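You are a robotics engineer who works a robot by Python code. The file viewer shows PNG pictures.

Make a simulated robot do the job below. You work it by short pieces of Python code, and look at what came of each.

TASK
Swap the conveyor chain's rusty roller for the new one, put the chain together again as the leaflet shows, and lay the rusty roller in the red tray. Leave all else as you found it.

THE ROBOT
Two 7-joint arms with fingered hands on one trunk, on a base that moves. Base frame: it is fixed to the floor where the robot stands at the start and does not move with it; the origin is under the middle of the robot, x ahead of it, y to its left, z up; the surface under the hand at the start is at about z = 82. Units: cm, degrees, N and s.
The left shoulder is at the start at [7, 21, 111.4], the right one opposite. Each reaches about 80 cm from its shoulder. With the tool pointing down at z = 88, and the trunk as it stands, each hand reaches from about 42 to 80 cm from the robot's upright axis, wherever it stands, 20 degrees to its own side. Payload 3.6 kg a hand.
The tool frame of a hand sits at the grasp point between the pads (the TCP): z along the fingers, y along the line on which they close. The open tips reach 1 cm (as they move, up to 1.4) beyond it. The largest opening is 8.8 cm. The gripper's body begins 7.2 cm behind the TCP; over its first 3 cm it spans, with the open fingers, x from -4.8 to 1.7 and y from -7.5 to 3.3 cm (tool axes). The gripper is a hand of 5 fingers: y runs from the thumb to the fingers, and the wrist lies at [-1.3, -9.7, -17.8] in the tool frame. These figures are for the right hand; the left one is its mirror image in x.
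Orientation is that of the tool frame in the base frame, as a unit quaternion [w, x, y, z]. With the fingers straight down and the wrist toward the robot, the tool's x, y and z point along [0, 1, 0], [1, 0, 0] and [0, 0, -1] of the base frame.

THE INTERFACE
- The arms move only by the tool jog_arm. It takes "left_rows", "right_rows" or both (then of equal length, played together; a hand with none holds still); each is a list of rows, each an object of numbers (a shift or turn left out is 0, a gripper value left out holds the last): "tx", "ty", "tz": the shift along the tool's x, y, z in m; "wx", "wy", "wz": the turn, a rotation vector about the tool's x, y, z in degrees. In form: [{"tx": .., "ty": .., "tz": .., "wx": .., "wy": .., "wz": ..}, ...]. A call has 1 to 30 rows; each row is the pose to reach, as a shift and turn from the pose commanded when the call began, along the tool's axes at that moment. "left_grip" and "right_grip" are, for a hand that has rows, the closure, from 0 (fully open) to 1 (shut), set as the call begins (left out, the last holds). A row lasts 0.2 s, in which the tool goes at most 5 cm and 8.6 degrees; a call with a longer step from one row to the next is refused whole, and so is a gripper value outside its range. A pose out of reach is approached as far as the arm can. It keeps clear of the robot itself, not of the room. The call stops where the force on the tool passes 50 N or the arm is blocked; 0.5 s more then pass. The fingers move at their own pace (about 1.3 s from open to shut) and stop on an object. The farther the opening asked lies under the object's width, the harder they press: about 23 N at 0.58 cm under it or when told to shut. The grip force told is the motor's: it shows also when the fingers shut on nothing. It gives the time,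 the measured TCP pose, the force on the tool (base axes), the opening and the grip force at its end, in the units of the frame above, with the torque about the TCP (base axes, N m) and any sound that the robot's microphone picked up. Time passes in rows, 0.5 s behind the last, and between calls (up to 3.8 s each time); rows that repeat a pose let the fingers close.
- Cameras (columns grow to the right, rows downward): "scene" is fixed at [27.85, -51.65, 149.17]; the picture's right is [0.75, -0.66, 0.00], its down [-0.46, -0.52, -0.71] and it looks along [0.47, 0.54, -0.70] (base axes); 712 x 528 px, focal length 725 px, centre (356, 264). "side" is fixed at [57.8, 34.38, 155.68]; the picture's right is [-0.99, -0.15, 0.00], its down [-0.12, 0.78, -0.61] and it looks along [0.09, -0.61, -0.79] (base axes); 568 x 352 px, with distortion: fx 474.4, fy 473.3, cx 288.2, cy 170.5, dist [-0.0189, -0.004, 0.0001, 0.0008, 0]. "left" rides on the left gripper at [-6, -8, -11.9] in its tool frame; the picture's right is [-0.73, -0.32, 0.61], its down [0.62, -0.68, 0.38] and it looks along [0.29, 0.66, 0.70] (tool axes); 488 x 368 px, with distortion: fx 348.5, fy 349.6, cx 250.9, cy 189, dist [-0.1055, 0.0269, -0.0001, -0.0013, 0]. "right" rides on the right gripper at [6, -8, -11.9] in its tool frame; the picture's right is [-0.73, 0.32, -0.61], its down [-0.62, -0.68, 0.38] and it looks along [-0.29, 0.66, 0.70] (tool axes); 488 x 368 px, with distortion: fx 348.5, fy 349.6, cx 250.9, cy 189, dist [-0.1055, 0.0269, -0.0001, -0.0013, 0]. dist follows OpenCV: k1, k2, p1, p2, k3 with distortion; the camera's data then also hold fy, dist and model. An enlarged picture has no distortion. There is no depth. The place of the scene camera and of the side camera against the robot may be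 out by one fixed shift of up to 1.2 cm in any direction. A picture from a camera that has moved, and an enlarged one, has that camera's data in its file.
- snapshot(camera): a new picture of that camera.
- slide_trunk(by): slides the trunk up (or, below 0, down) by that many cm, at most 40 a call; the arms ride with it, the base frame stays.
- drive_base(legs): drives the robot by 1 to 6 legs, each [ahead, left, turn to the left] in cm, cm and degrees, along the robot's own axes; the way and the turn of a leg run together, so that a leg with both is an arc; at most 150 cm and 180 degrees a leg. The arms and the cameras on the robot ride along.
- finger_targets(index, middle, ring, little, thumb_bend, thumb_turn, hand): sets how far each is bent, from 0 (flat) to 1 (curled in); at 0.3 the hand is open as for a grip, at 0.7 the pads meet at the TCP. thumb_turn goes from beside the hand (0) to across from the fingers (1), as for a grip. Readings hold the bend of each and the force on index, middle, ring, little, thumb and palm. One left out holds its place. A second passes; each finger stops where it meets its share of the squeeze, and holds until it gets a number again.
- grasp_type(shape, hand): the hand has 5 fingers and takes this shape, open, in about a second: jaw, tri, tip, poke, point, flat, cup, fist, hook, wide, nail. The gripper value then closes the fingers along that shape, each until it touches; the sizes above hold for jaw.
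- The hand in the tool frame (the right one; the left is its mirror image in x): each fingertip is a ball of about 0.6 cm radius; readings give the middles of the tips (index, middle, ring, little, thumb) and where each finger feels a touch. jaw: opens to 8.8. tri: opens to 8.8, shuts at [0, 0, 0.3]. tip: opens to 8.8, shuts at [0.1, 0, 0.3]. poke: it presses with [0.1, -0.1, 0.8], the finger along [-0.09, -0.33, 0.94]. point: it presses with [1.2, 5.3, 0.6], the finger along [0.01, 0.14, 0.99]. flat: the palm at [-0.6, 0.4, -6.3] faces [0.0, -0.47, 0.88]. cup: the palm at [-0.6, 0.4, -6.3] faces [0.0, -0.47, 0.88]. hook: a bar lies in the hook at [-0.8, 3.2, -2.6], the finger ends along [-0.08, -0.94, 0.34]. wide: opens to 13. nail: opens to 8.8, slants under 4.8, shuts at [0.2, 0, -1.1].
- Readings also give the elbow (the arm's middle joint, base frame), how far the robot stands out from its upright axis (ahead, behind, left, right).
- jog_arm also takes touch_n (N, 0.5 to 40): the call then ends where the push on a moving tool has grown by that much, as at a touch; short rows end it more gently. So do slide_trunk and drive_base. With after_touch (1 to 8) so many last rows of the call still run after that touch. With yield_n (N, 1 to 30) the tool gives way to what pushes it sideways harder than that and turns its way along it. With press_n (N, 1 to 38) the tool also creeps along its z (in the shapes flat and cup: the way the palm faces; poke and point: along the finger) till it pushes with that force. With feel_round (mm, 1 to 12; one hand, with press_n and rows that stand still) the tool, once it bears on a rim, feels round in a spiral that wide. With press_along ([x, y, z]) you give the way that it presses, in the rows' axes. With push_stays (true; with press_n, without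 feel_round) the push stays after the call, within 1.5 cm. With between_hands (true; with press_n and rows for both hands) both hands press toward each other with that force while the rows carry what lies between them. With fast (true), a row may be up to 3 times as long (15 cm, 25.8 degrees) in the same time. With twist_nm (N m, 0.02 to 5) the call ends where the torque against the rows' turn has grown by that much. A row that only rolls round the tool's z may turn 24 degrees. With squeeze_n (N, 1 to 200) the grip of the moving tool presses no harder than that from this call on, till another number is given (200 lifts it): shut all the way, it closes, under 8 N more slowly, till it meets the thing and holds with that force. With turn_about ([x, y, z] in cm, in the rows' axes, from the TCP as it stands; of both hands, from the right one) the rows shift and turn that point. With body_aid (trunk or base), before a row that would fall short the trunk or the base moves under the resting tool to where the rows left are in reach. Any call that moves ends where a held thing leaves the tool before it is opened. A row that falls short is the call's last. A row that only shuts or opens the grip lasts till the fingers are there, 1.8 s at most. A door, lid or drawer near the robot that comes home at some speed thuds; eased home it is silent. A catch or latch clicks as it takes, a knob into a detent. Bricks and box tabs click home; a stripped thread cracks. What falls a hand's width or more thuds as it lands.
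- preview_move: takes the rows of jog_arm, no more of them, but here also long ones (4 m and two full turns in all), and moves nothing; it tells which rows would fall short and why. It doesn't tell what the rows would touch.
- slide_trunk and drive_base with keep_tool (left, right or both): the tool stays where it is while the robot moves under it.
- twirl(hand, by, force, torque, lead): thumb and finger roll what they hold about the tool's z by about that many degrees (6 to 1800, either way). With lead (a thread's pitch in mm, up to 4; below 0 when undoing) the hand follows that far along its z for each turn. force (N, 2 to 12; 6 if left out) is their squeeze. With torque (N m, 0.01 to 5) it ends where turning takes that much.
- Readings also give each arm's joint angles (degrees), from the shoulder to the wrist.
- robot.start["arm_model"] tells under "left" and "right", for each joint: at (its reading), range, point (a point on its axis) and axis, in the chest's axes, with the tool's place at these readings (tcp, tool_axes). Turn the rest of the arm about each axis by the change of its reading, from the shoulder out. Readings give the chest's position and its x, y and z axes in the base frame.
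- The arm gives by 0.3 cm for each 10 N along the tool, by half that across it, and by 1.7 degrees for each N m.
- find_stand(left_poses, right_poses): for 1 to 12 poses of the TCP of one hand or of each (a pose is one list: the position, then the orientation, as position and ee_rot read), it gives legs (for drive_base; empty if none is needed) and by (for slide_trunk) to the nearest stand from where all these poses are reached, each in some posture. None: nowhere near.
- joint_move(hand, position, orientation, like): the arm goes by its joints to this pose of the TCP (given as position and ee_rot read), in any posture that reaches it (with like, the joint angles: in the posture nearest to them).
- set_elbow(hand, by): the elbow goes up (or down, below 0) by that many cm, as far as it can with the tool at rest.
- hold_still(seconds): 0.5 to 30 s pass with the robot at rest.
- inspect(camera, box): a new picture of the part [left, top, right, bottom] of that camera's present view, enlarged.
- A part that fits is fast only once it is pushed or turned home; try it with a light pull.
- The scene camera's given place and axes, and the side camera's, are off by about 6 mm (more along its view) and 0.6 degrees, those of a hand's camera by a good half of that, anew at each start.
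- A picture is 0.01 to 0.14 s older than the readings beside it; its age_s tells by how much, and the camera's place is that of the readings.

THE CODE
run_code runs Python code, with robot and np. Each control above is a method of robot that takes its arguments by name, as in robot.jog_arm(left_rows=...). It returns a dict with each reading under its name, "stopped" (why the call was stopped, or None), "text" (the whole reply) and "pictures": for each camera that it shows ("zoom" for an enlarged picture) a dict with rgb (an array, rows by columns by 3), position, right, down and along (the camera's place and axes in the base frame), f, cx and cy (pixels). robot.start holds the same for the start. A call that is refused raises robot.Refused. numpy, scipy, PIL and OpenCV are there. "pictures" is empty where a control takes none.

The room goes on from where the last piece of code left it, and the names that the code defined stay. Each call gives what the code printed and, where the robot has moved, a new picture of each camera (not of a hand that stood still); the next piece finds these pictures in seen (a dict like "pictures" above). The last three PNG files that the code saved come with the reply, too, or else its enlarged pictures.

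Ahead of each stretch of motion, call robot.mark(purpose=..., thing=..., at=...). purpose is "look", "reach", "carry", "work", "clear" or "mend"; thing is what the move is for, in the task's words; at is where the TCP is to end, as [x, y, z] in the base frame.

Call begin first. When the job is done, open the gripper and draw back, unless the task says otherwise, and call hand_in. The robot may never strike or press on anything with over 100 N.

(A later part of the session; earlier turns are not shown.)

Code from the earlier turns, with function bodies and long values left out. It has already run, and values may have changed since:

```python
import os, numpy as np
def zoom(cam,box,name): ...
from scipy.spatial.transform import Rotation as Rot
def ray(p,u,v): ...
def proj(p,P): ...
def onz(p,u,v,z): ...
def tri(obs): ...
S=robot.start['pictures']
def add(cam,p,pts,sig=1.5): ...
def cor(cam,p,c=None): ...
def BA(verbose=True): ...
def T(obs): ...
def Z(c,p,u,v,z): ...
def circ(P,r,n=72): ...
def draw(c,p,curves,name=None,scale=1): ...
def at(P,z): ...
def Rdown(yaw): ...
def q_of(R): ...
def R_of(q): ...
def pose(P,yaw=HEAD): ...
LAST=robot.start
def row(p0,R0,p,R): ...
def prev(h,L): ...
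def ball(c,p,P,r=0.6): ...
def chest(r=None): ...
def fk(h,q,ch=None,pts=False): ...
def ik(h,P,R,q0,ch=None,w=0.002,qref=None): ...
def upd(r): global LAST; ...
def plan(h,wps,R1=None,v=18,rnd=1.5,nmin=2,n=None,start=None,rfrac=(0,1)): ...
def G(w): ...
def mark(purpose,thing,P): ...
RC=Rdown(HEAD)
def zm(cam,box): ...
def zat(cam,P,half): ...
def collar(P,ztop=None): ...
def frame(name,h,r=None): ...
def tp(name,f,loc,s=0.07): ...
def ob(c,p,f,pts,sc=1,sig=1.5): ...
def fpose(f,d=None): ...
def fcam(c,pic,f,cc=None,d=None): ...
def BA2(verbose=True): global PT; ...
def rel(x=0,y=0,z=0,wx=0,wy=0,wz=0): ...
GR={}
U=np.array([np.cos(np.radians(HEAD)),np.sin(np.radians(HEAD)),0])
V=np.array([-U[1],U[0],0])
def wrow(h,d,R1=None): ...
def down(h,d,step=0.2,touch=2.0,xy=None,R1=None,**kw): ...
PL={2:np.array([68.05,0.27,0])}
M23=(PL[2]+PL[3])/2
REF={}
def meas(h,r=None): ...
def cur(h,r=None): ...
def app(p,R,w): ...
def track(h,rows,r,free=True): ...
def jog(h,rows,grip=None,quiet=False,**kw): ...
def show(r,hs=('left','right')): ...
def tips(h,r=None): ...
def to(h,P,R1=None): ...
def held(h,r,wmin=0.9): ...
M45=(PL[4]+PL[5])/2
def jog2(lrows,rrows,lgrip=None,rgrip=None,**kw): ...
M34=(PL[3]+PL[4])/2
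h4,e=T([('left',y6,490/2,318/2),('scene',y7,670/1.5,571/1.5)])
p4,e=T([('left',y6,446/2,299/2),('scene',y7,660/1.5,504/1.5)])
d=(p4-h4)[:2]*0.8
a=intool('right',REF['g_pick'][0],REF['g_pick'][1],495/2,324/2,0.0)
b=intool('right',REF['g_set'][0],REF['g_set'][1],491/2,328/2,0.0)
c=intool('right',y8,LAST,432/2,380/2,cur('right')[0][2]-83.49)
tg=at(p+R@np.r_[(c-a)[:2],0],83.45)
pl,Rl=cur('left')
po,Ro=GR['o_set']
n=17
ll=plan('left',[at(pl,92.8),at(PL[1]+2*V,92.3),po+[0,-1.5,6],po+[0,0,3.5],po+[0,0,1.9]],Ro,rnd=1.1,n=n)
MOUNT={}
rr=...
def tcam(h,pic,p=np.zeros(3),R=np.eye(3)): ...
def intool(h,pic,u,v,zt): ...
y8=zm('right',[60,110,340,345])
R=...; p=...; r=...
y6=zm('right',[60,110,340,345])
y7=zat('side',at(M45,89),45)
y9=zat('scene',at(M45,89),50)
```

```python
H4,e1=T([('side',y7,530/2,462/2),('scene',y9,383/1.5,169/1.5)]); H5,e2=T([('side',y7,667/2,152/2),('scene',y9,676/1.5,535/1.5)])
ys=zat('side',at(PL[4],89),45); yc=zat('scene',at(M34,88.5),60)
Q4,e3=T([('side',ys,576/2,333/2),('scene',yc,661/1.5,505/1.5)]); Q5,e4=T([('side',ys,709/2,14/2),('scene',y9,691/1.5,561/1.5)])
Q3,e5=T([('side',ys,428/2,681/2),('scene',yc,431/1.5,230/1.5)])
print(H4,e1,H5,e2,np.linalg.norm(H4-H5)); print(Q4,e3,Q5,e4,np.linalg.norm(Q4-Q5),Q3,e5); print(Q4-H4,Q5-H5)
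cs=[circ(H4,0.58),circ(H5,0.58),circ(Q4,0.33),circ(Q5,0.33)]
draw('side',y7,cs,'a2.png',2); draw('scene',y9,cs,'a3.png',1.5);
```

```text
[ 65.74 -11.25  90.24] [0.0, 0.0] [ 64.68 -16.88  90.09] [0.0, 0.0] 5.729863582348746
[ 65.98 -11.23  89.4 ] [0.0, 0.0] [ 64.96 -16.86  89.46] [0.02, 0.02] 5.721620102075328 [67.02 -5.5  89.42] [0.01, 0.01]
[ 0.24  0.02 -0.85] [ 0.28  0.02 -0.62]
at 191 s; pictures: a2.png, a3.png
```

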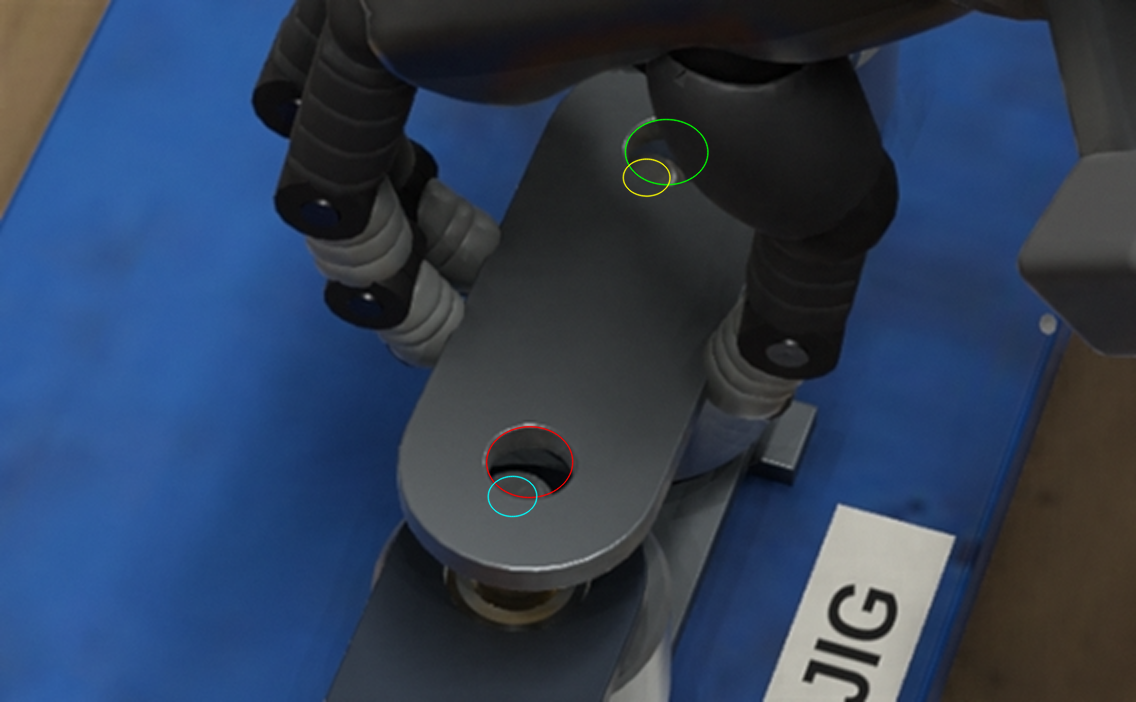

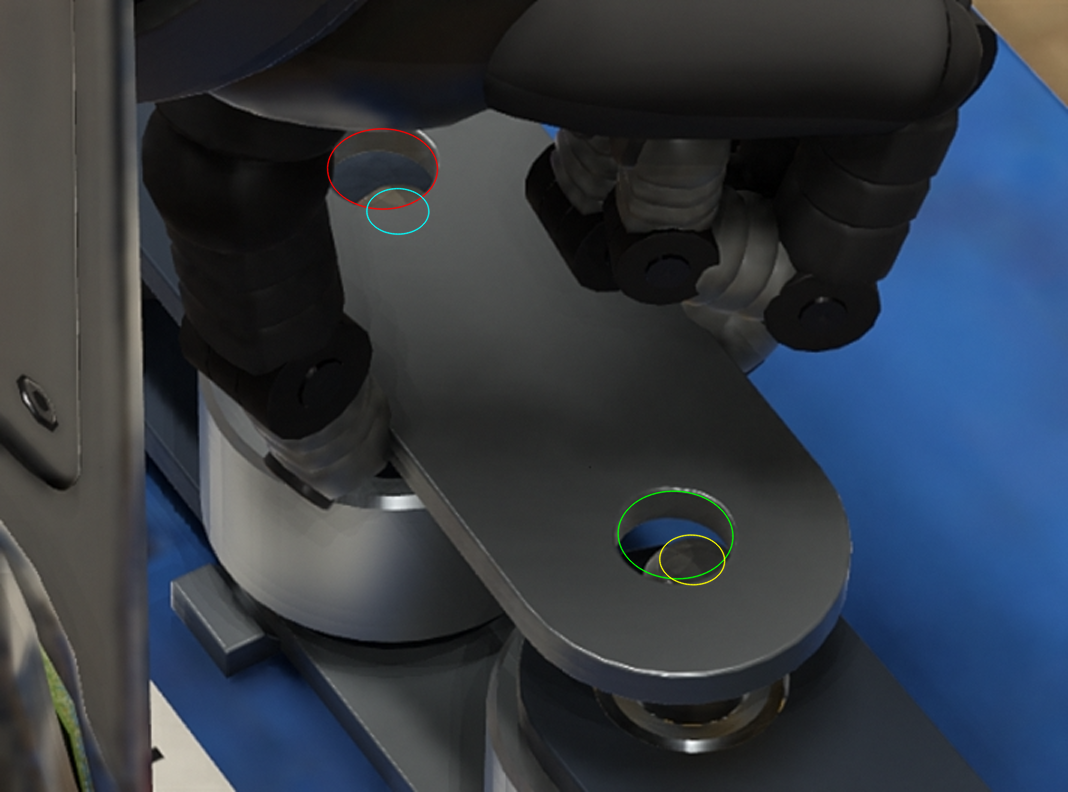

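```python
p,R=cur('right'); q=p+[0.21,0.02,0]; R2=Rot.from_rotvec(np.radians(-1.0)*U).as_matrix()@R
r=jog('right',[to('right',at(q,z),R2) for z in (90.05,89.9,89.7,89.5,89.25,88.9,88.5,88.2,87.95,87.75,87.6)],touch_n=3)
y6=zm('right',[60,110,340,345]); y7=zat('side',at(M45,89),45); y9=zat('scene',at(M45,89),50)
draw('right',y6,[],'a1.png',2); draw('side',y7,[],'a2.png',2); draw('scene',y9,[],'a3.png',1.5);
```

```text
t 194.1 stopped stopped in row 11 (right hand): the force on the tool changed by as much as was asked; the commanded pose now lies on the row's line, as far along as the tool got
right p [ 65.73 -13.84  87.89] yaw -10.14 zax [-0.17 -1.04] | cmd [ 65.74 -13.88  87.89] yaw -10.07 | F [-1.1, -0.2, 1.4] M [0.02, 0.02, -0.01] w 2.92 gf 10.5
   tips [[0.84, 1.87, 0.28], [-0.67, 2.06, 0.39], [-0.02, -2.36, 0.31]] ff [4.6, 5.1, 0.0, 0.0, 9.6, 0.1] q [96.0, 27.7, -109.8, 79.9, 60.8, -60.4, 75.0]
   > right_touch: [[0.86, 1.64, 0.35], [-0.76, 1.61, 0.32], -, -, [-0.08, -2.01, 0.24]]
at 194 s; pictures: scene, right, side, a1.png, a2.png, a3.png
```

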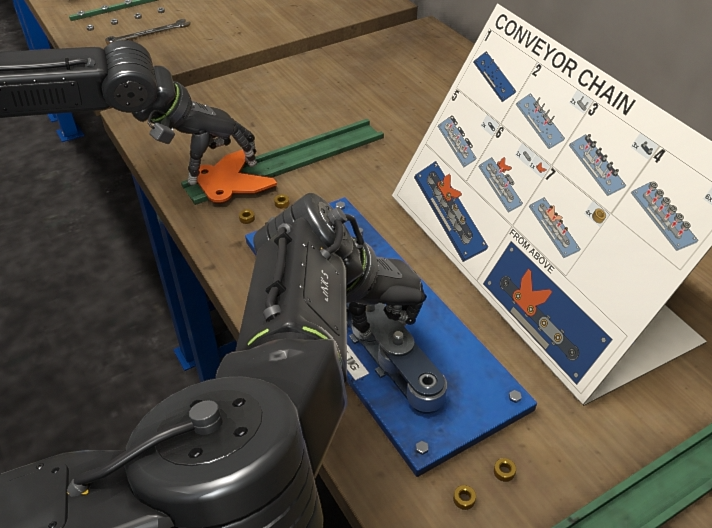

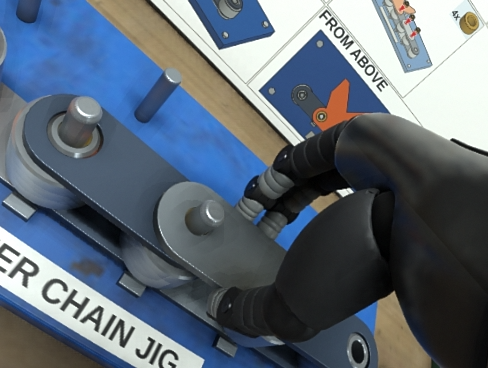

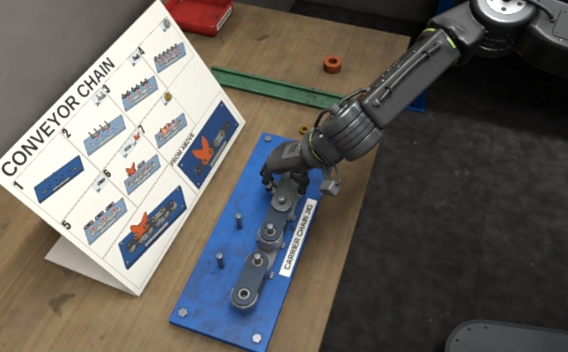

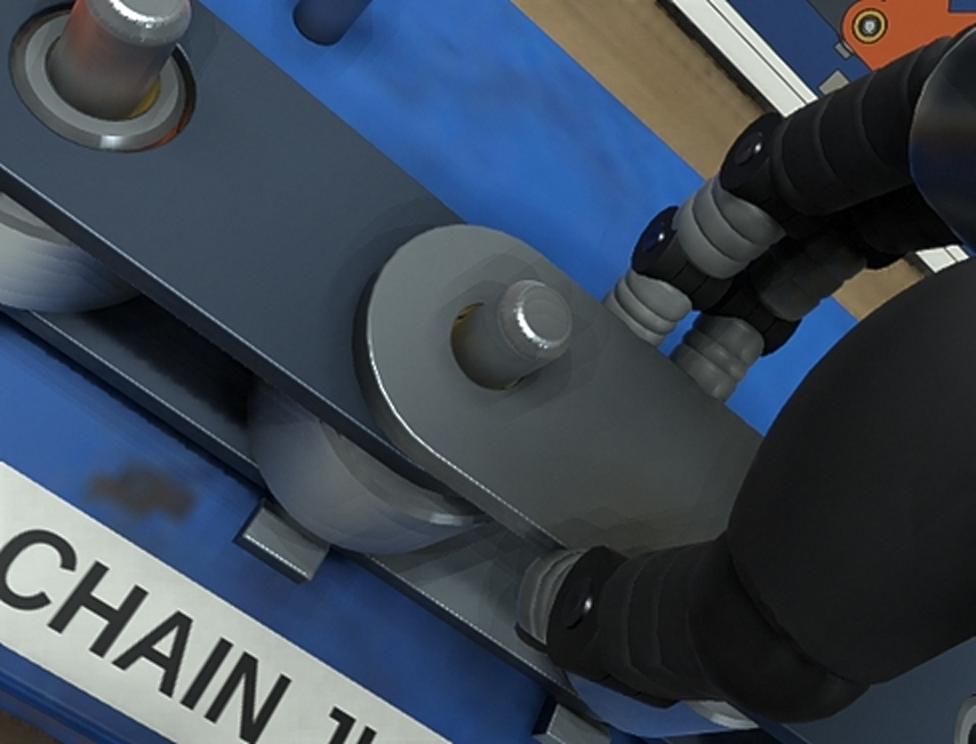

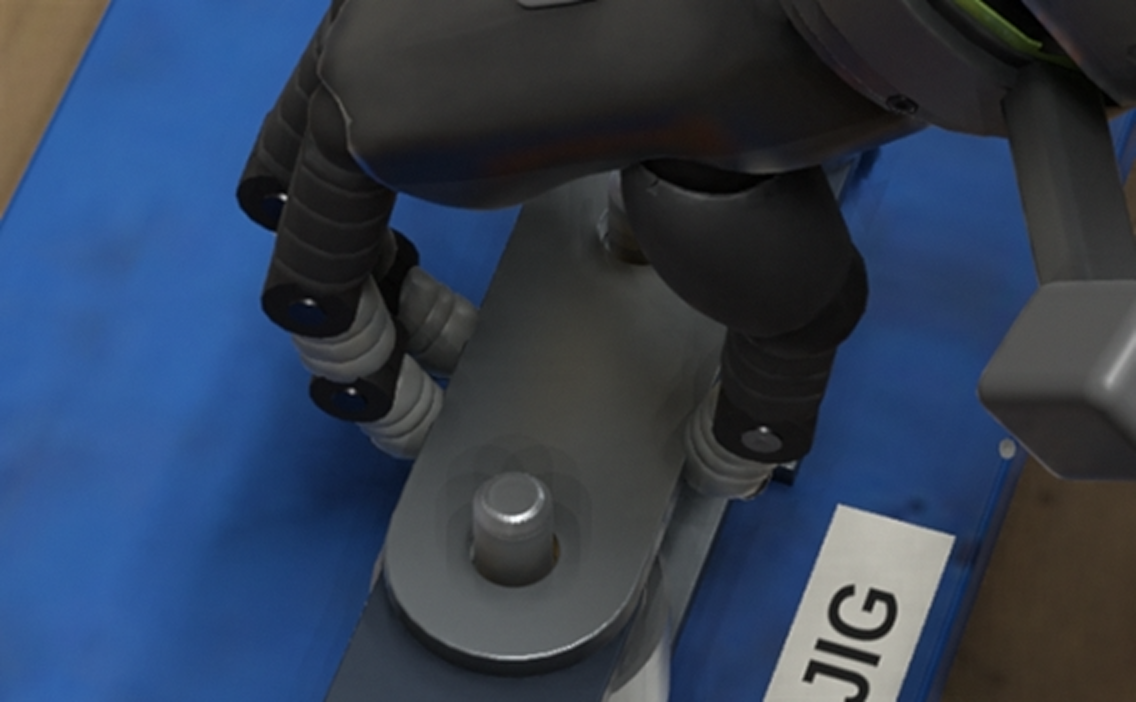

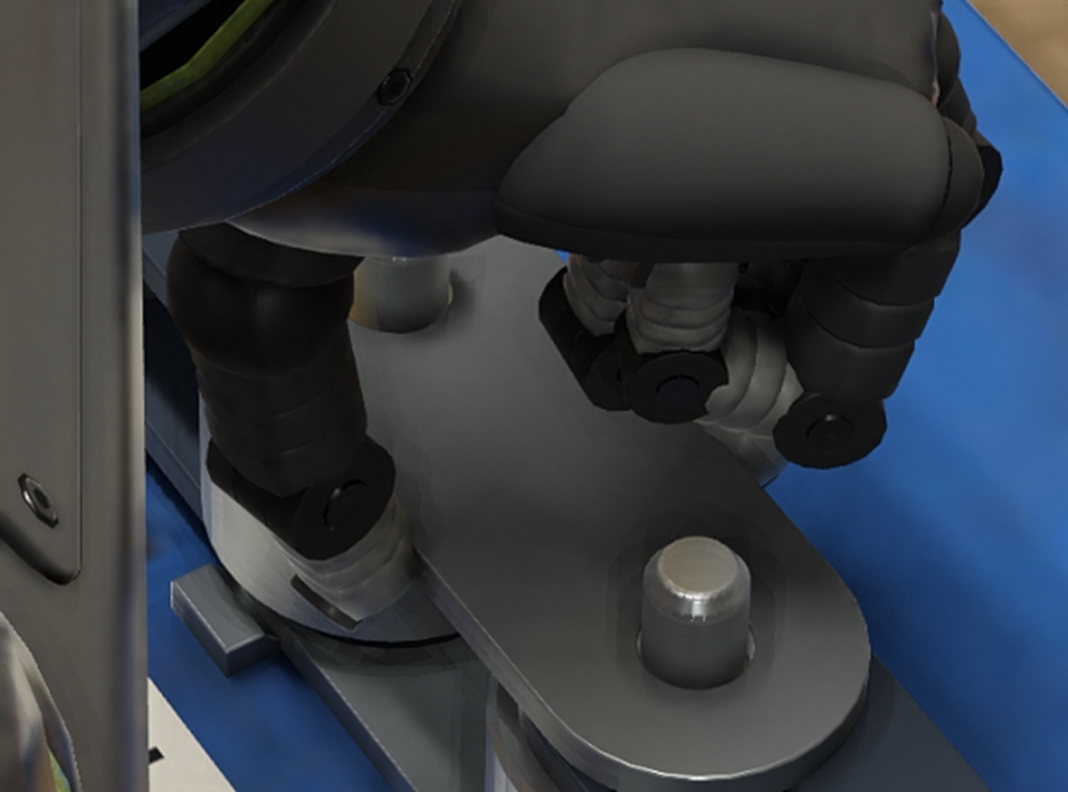

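```python
y6=zm('left',[170,100,460,368]); pl,Rl=cur('left'); zt=pl[2]-83.55
ref=np.array([intool('left',REF['o_set'][0],u/2,v/2,-0.12) for u,v in[(525,417),(287,318),(420,4)]])
now=np.array([intool('left',y6,u/2,v/2,zt) for u,v in[(577,451),(346,351),(468,59)]])
print(ref,now,now-ref)
ya=zm('scene',[440,435,540,515]); yb=zm('side',[285,110,350,152])
draw('scene',ya,[],'a1.png',1.5); draw('side',yb,[],'a2.png',2); draw('left',y6,[],'a3.png',2);
```

```text
[[-2.91 -1.91 -0.12]
 [-0.13  2.25 -0.12]
 [-5.28  6.1  -0.12]] [[-2.86 -1.93  1.77]
 [-0.08  2.27  1.77]
 [-5.25  6.06  1.77]] [[ 0.05 -0.01  1.89]
 [ 0.05  0.02  1.89]
 [ 0.03 -0.04  1.89]]
at 194 s; pictures: a1.png, a2.png, a3.png
```

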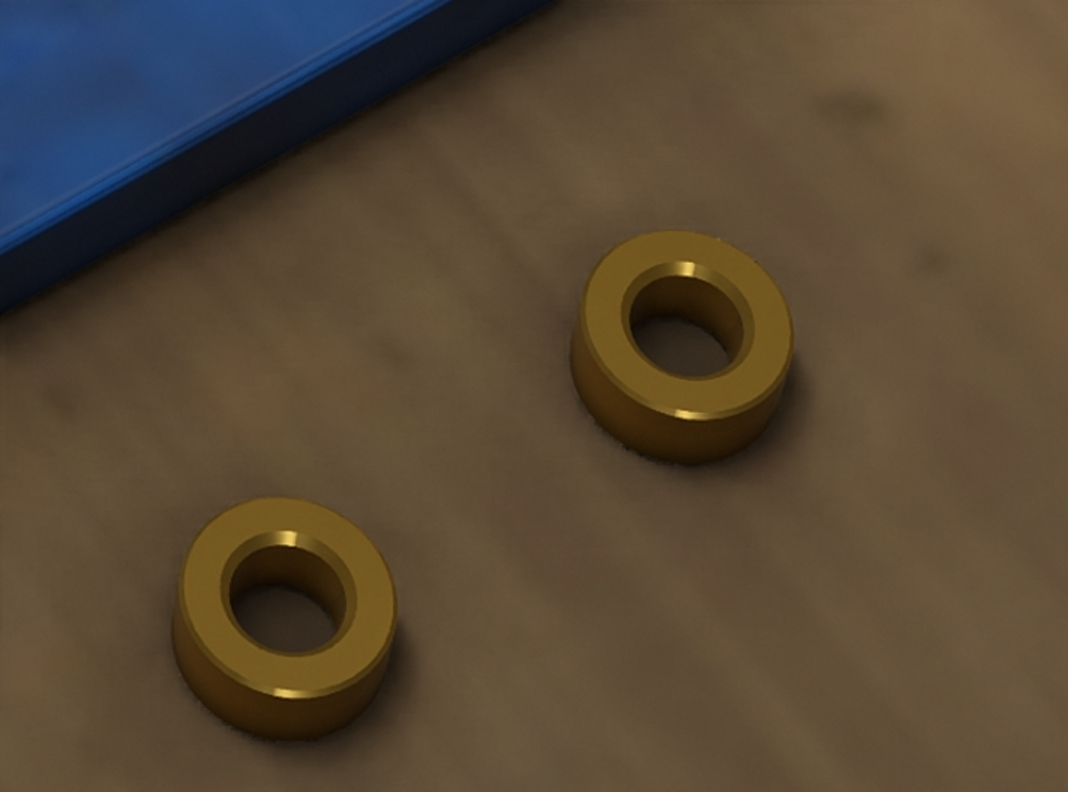

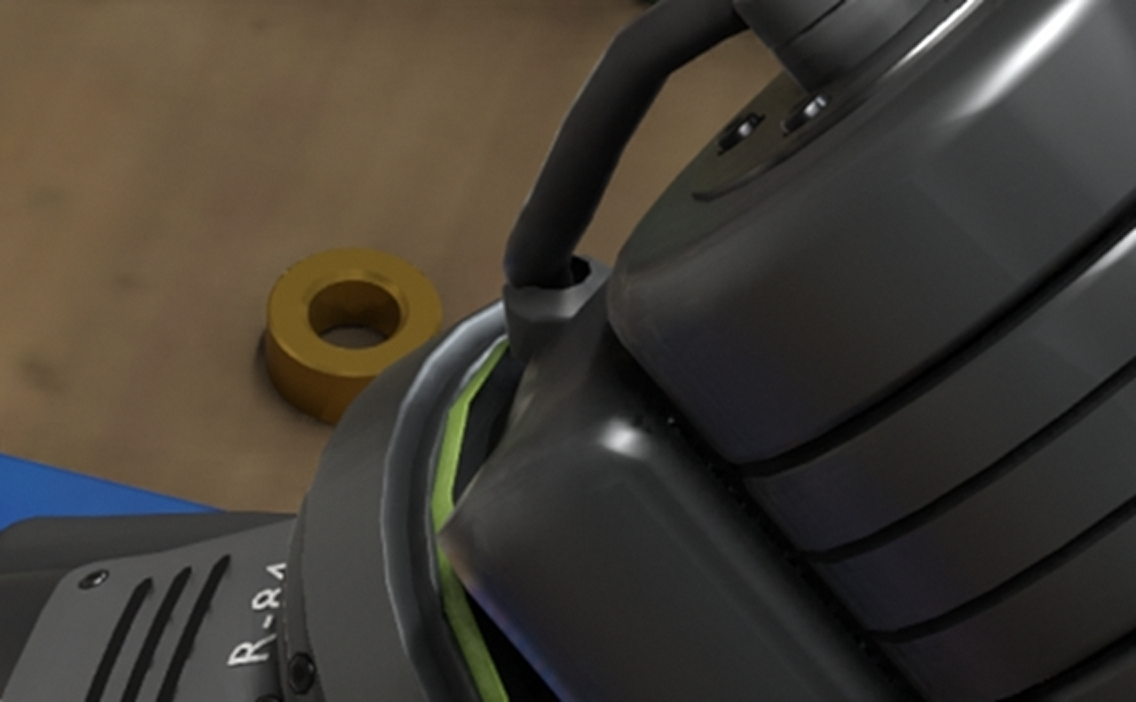

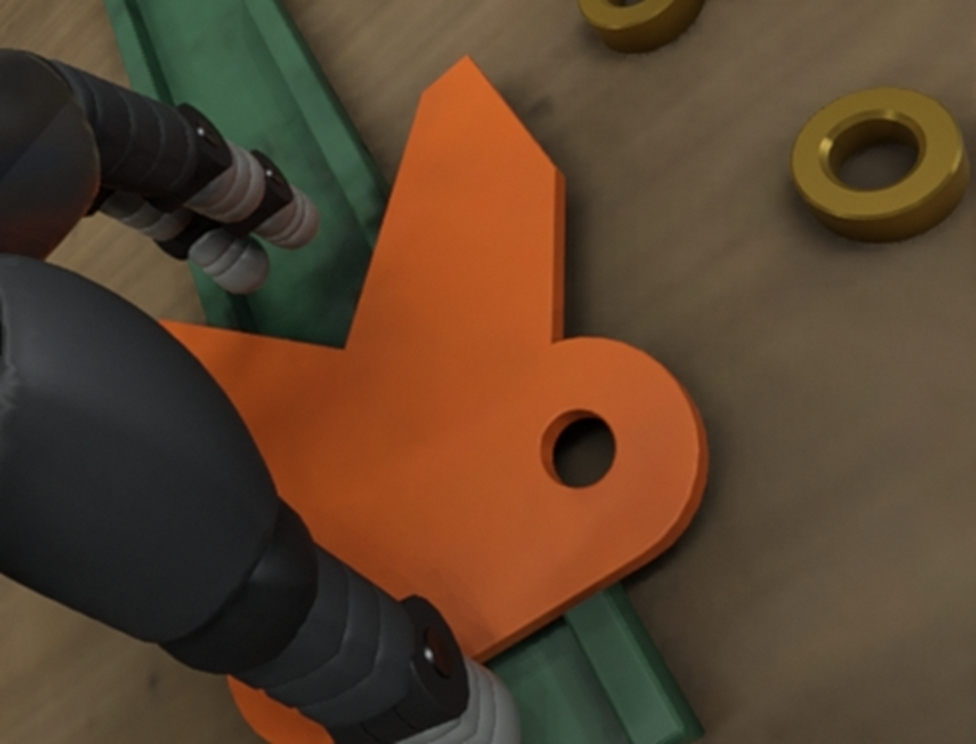

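```python
C5,e=T([('scene',ya,688/1.5,321/1.5),('side',yb,355/2,311/2)]); C4=Z('scene',ya,289/1.5,594/1.5,C5[2]); print(C5,e,C4,GR['c5_set'][0],GR['c4_set'][0])
OFF=np.array([0.06,0.16,0])
p,R=cur('right'); pl,Rl=cur('left')
mark('clear','grey outer plate',p+[0,0,5])
r=jog('right',[rel(),rel(z=-0.05),rel(z=-0.7),rel(z=-2.0)],grip=G(4.8),squeeze_n=200,quiet=True)
mark('reach','orange outer plate',at(pl,83.45))
tg=at(C4+OFF,85.0); n=14
rr=plan('right',[at(p,92.3),at(PL[6]-4*V-2*U,91.5),tg+[0,0.5,3.5],tg],RC,rnd=1.1,n=n)
ll=plan('left',[at(pl+[0.0,0.04,0],83.47)],Rl,n=5); ll=[rel()]*(n-5)+ll
r=jog2(ll,rr,rgrip=G(3.4))
r=jog('left',[rel()]*4,grip=1.0,squeeze_n=11)
y6=zm('left',[170,100,460,368]); y8=zm('right',[128,185,288,345])
draw('left',y6,[],'a1.png',2); draw('right',y8,[circ(C4+OFF,1.1)],'a2.png',2);
```

```text
[ 64.71 -33.41  83.18] [0.01, 0.01] [ 59.38 -32.77  83.18] [ 64.7  -33.19  82.89] [ 59.3  -32.21  83.  ]
t 199.6 stopped None
left p [70.   26.11 83.35] yaw -9.65 zax [ 0.63 -0.22] | cmd [69.89 26.08 83.45] yaw -9.54 | F [0.3, 0.2, 0.9] M [0.01, -0.03, 0.01] w 7.94 gf 0.1
   tips [[-0.77, 4.6, 0.28], [0.77, 4.64, 0.44], [-0.05, -4.69, 0.21]] ff [0.2, 0.0, 0.0, 0.0, 0.0, 0.0] q [76.2, 37.5, -84.3, 60.0, 70.8, -45.6, 18.1]
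right p [ 59.53 -32.72  84.98] yaw -9.98 zax [ 0.15 -0.18] | cmd [ 59.46 -32.63  85.  ] yaw -10.02 | F [1.0, 0.2, 0.6] M [-0.01, -0.02, 0.02] w 3.31 gf 0.0
   tips [[0.71, 2.24, 0.33], [-0.72, 2.31, 0.29], [-0.04, -2.26, 0.25]] ff [0.1, 0.0, 0.0, 0.0, 0.1, 0.0] q [95.6, 58.8, -113.3, 95.1, 56.4, -48.9, 63.5]
t 201.5 stopped None
left p [70.   26.11 83.33] yaw -9.65 zax [ 0.63 -0.22] | cmd [69.91 26.08 83.43] yaw -9.56 | F [-1.3, -0.3, -0.5] M [-0.02, -0.02, 0.0] w 6.46 gf 11.1
   tips [[-0.6, 3.46, 0.42], [0.66, 3.72, 0.32], [0.06, -3.89, 0.26]] ff [5.7, 5.2, 0.0, 0.2, 10.6, 0.0] q [76.2, 37.5, -84.3, 60.0, 70.8, -45.5, 18.2]
   > left_mean force: [-0.26, 0.22, 0.14]
   > left_touch: [[-0.91, 3.28, 0.24], [0.9, 3.46, 0.35], -, -, [0.05, -3.55, 0.07]]
   > right_mean force: [0.02, 0.02, -0.04]
at 201 s; pictures: scene, right, left, side, a1.png, a2.png
```

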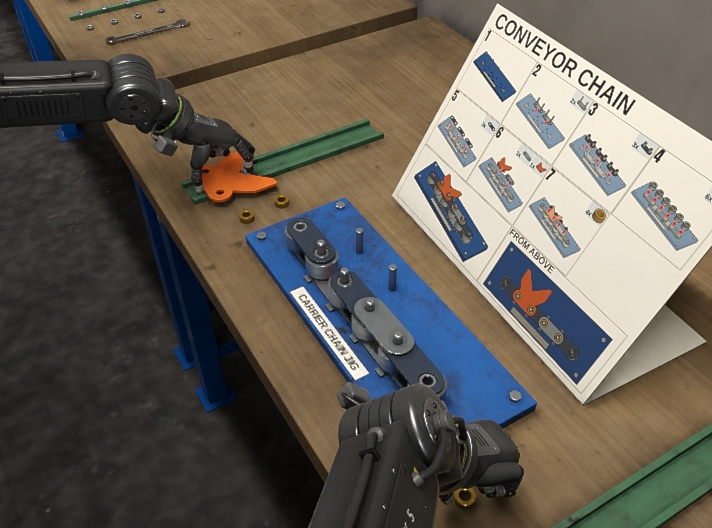

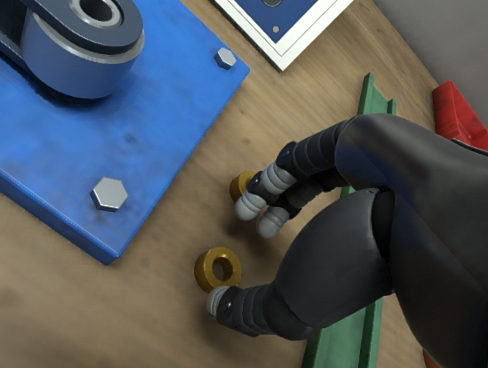

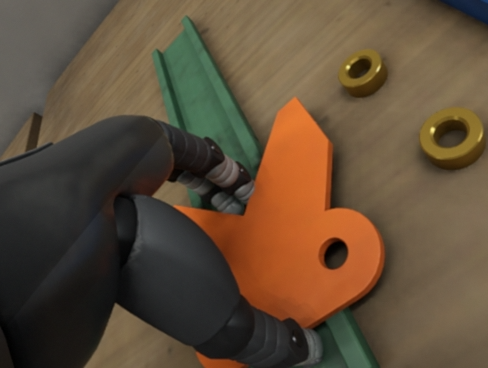

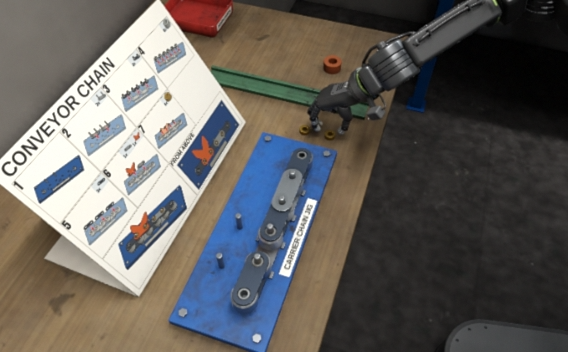

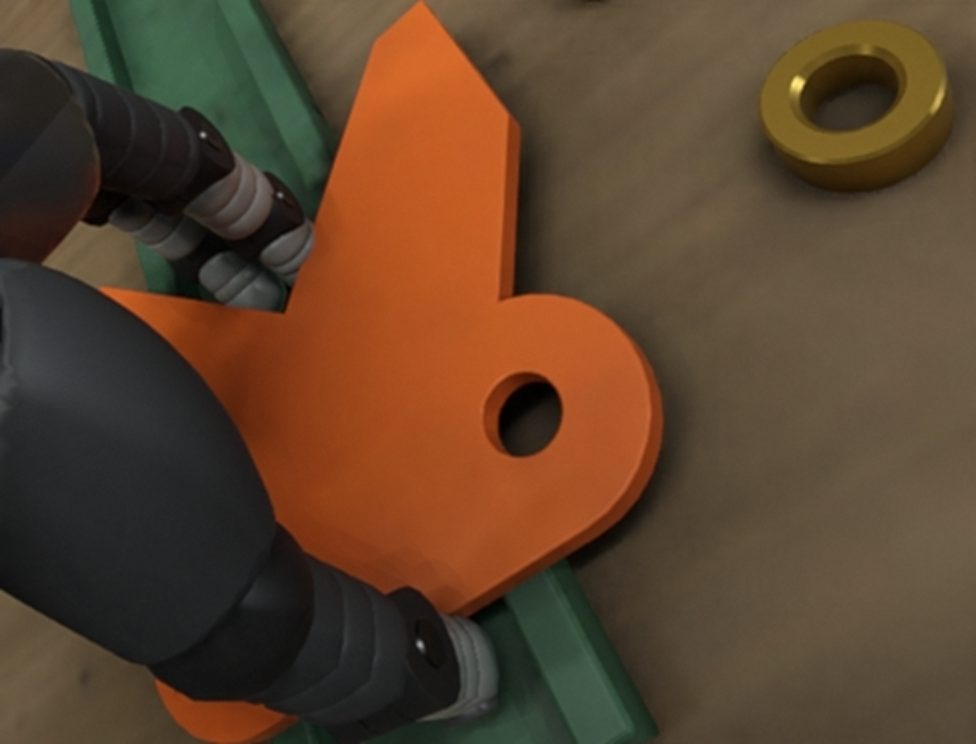

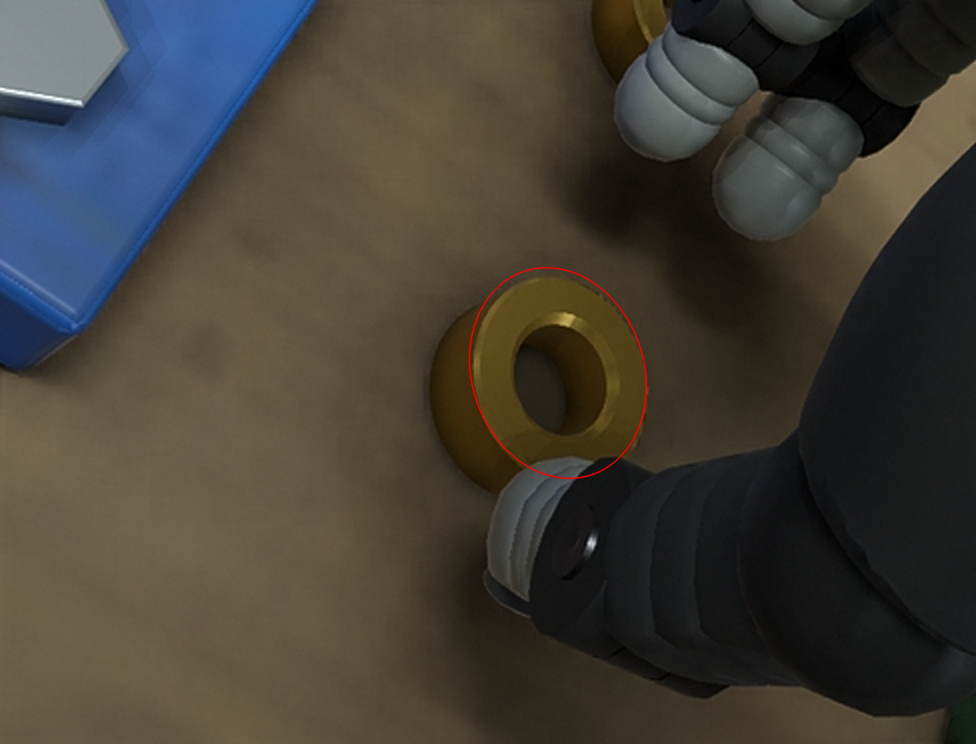

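```python
po,Ro=GR['o_pick']; p,R=cur('left')
mark('carry','orange outer plate',po)
r=jog('left',plan('left',[p+[0,0,6],at(p-9*V,91.8),at(po+3*V,92.2),at(po,91.7),at(po,90.0)],Ro,v=18,rnd=1.0))
y6=zm('left',[170,100,460,368]); y7=zat('scene',at(M23+1.0*U,89.5),55); y8=zat('side',at(M23+1.0*U,89.5),45)
Q2=Q3+5.75*V
draw('left',y6,[],'a1.png',2); draw('scene',y7,[Q2,Q3],'a2.png',1.5); draw('side',y8,[Q2,Q3],'a3.png',2);
```

```text
t 205.8 stopped None
left p [69.23 -2.95 89.96] yaw -9.66 zax [0.34 0.13] | cmd [69.36 -2.87 89.99] yaw -9.66 | F [-0.1, -0.5, -2.8] M [-0.02, 0.04, -0.02] w 6.48 gf 10.9
   tips [[-0.7, 3.5, 0.4], [0.72, 3.68, 0.42], [0.0, -3.99, 0.29]] ff [7.6, 7.1, 0.0, 0.1, 10.9, 0.0] q [84.2, 2.6, -85.6, 50.2, 57.6, -60.8, 44.6]
   > left_touch: [[-0.79, 3.34, 0.29], [0.87, 3.47, 0.41], -, -, [-0.01, -3.57, 0.27]]
at 206 s; pictures: scene, left, side, a1.png, a2.png, a3.png
```

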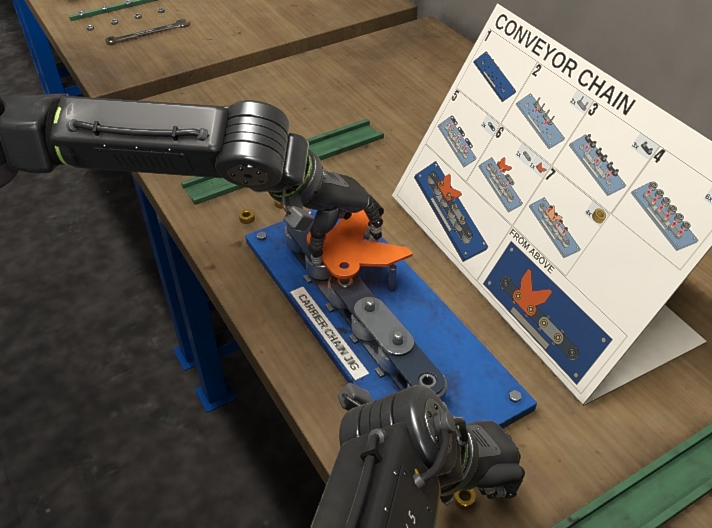

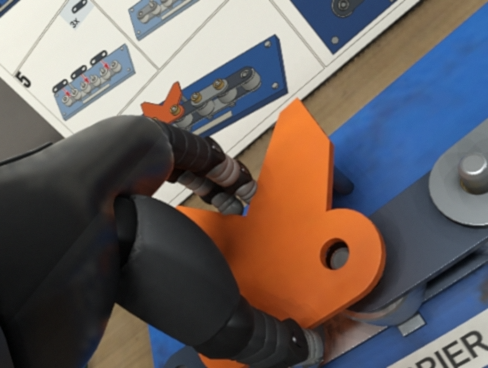

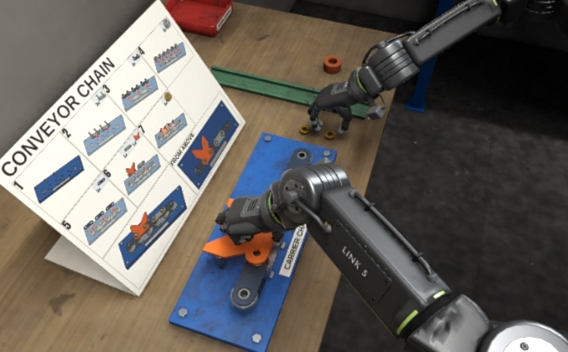

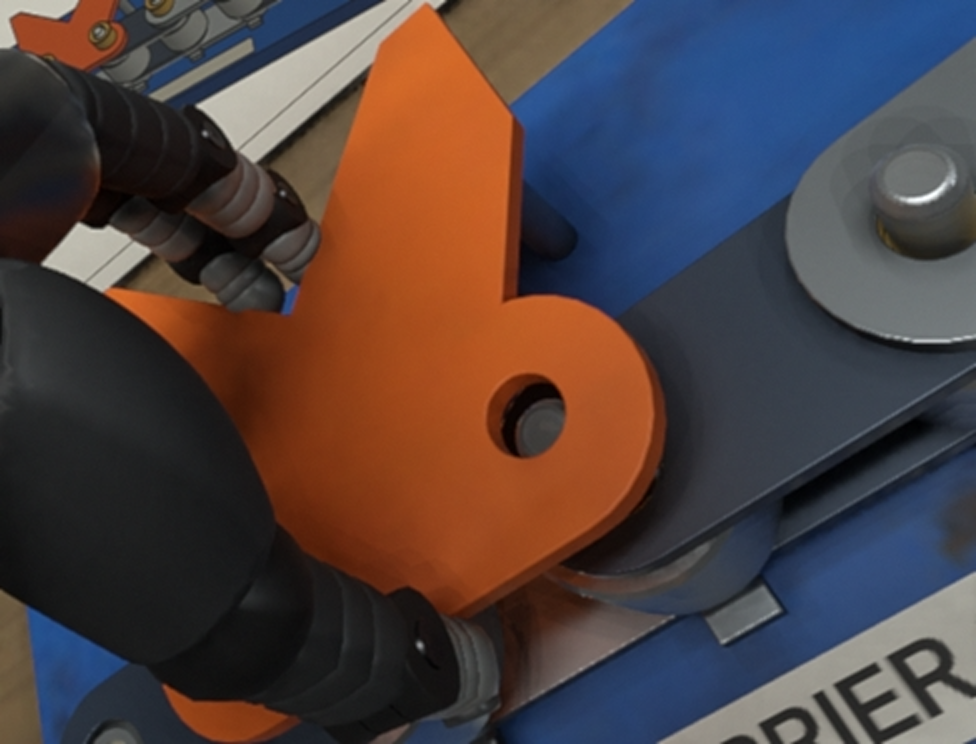

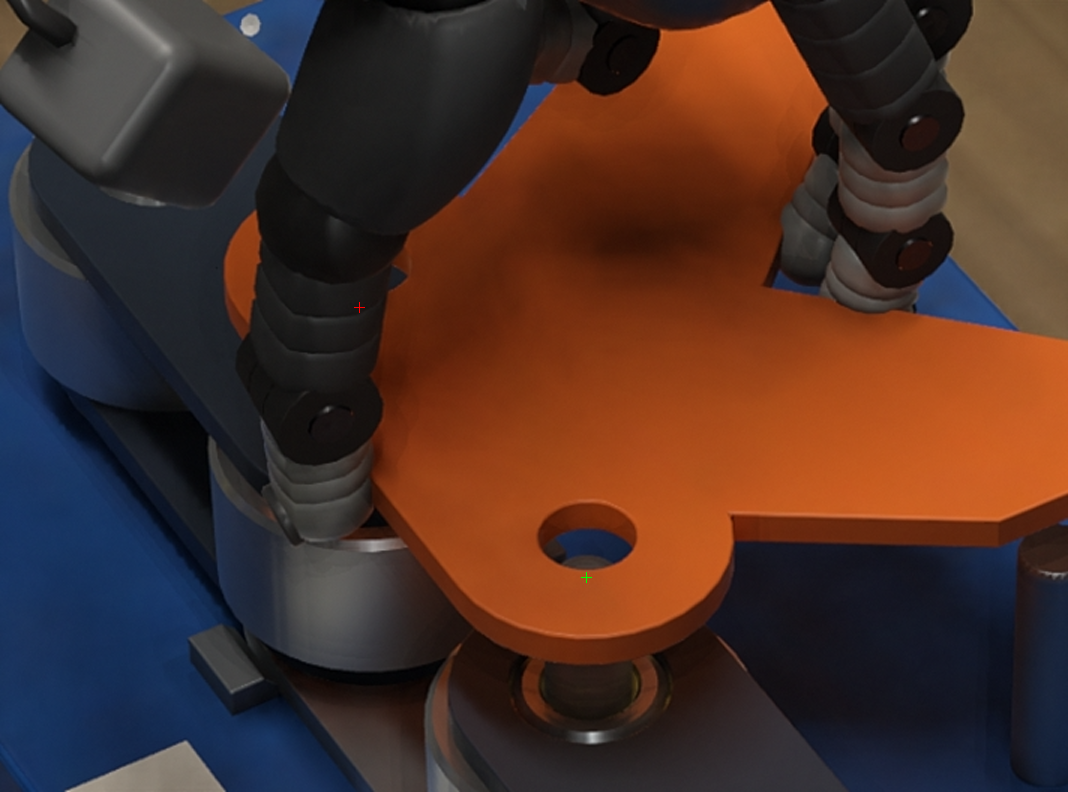

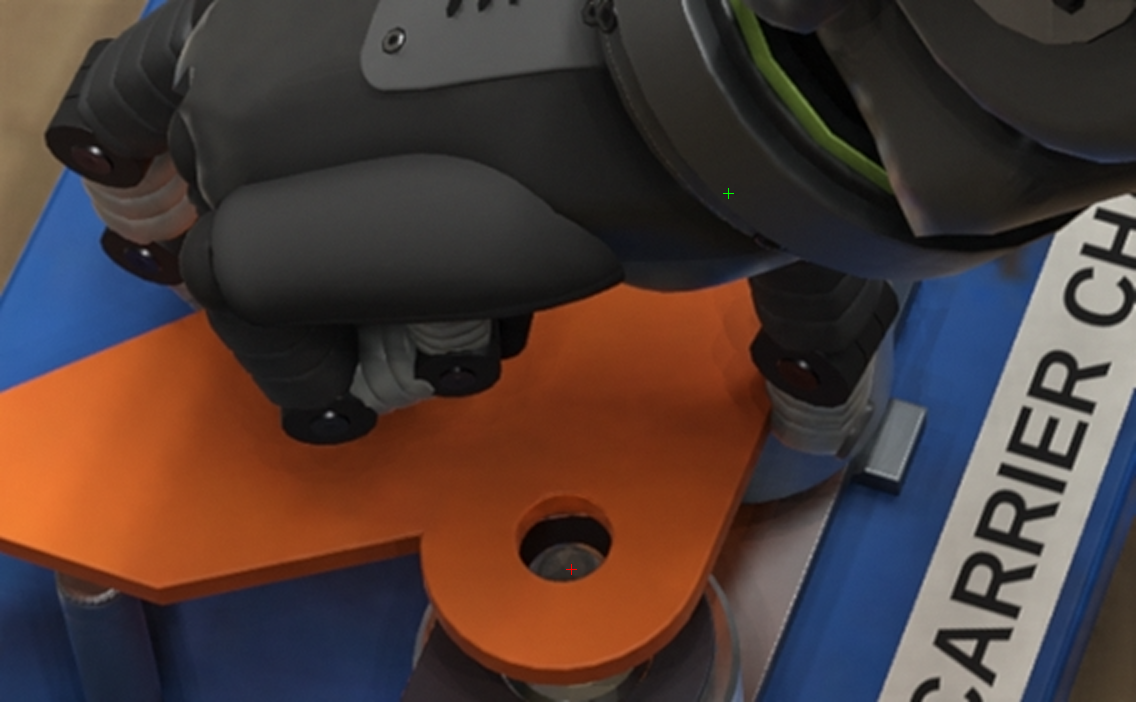

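```python
H3,e1=T([('left',y6,526/2,416/2),('scene',y7,587/1.5,535/1.5)]); q3,e2=T([('left',y6,545/2,428/2),('scene',y7,586/1.5,577/1.5)])
H2,e3=T([('side',y8,565/2,538/2),('scene',y7,364/1.5,263/1.5)])
q2=Z('side',y8,569/2,567/2,Q3[2])
print(H3,e1,q3,e2,q3-H3); print(H2,e3,q2,Q2,q2-H2)
d3=(q3-H3)[:2]; d2=(q2-H2)[:2]; d=(d2+d3)/2
dyaw=-np.degrees((d2-d3)@U[:2]/5.75); print(d,dyaw)
if np.linalg.norm(d)<0.25 and abs(dyaw)<2.5:
    p,R=cur('left'); Rz=Rot.from_rotvec([0,0,np.radians(dyaw*0.8)]).as_matrix()
    c=at(M23,p[2]); q=c+np.r_[d,0]+Rz@(p-c)
    r=jog('left',[to('left',at(q,z),Rz@R) for z in (89.95,89.8,89.6,89.4,89.15,88.8,88.45,88.15,87.9,87.7,87.55)],touch_n=4.5)
y6=zm('left',[170,100,460,368]); y7=zat('scene',at(M23+1.0*U,89.5),55); y8=zat('side',at(M23+1.0*U,89.5),45)
draw('left',y6,[],'a1.png',2); draw('scene',y7,[],'a2.png',1.5); draw('side',y8,[],'a3.png',2);
```

```text
[66.97 -5.5  90.12] [0.06, 0.06] [66.99 -5.47 89.39] [0.03, 0.03] [ 0.02  0.03 -0.73]
[68.08  0.13 90.16] [0.02, 0.02] [68.05  0.14 89.42] [68.02  0.16 89.42] [-0.03  0.01 -0.75]
[-0.    0.02] 0.3974996710506109
t 208.8 stopped stopped in row 11 (left hand): the force on the tool changed by as much as was asked; the commanded pose now lies on the row's line, as far along as the tool got
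left p [69.38 -2.69 87.88] yaw -9.57 zax [ 0.4  -0.11] | cmd [69.35 -2.84 87.88] yaw -9.34 | F [-0.5, -0.8, -0.7] M [0.0, -0.05, 0.01] w 6.44 gf 10.9
   tips [[-0.66, 3.49, 0.27], [0.73, 3.62, 0.26], [0.0, -3.99, 0.29]] ff [7.8, 7.7, 0.1, 0.1, 11.2, 0.1] q [82.6, 2.4, -87.6, 49.1, 57.3, -57.9, 45.4]
   > left_touch: [[-0.91, 3.31, 0.28], [0.86, 3.45, 0.25], -, -, [-0.07, -3.58, 0.13]]
at 209 s; pictures: scene, left, side, a1.png, a2.png, a3.png
```

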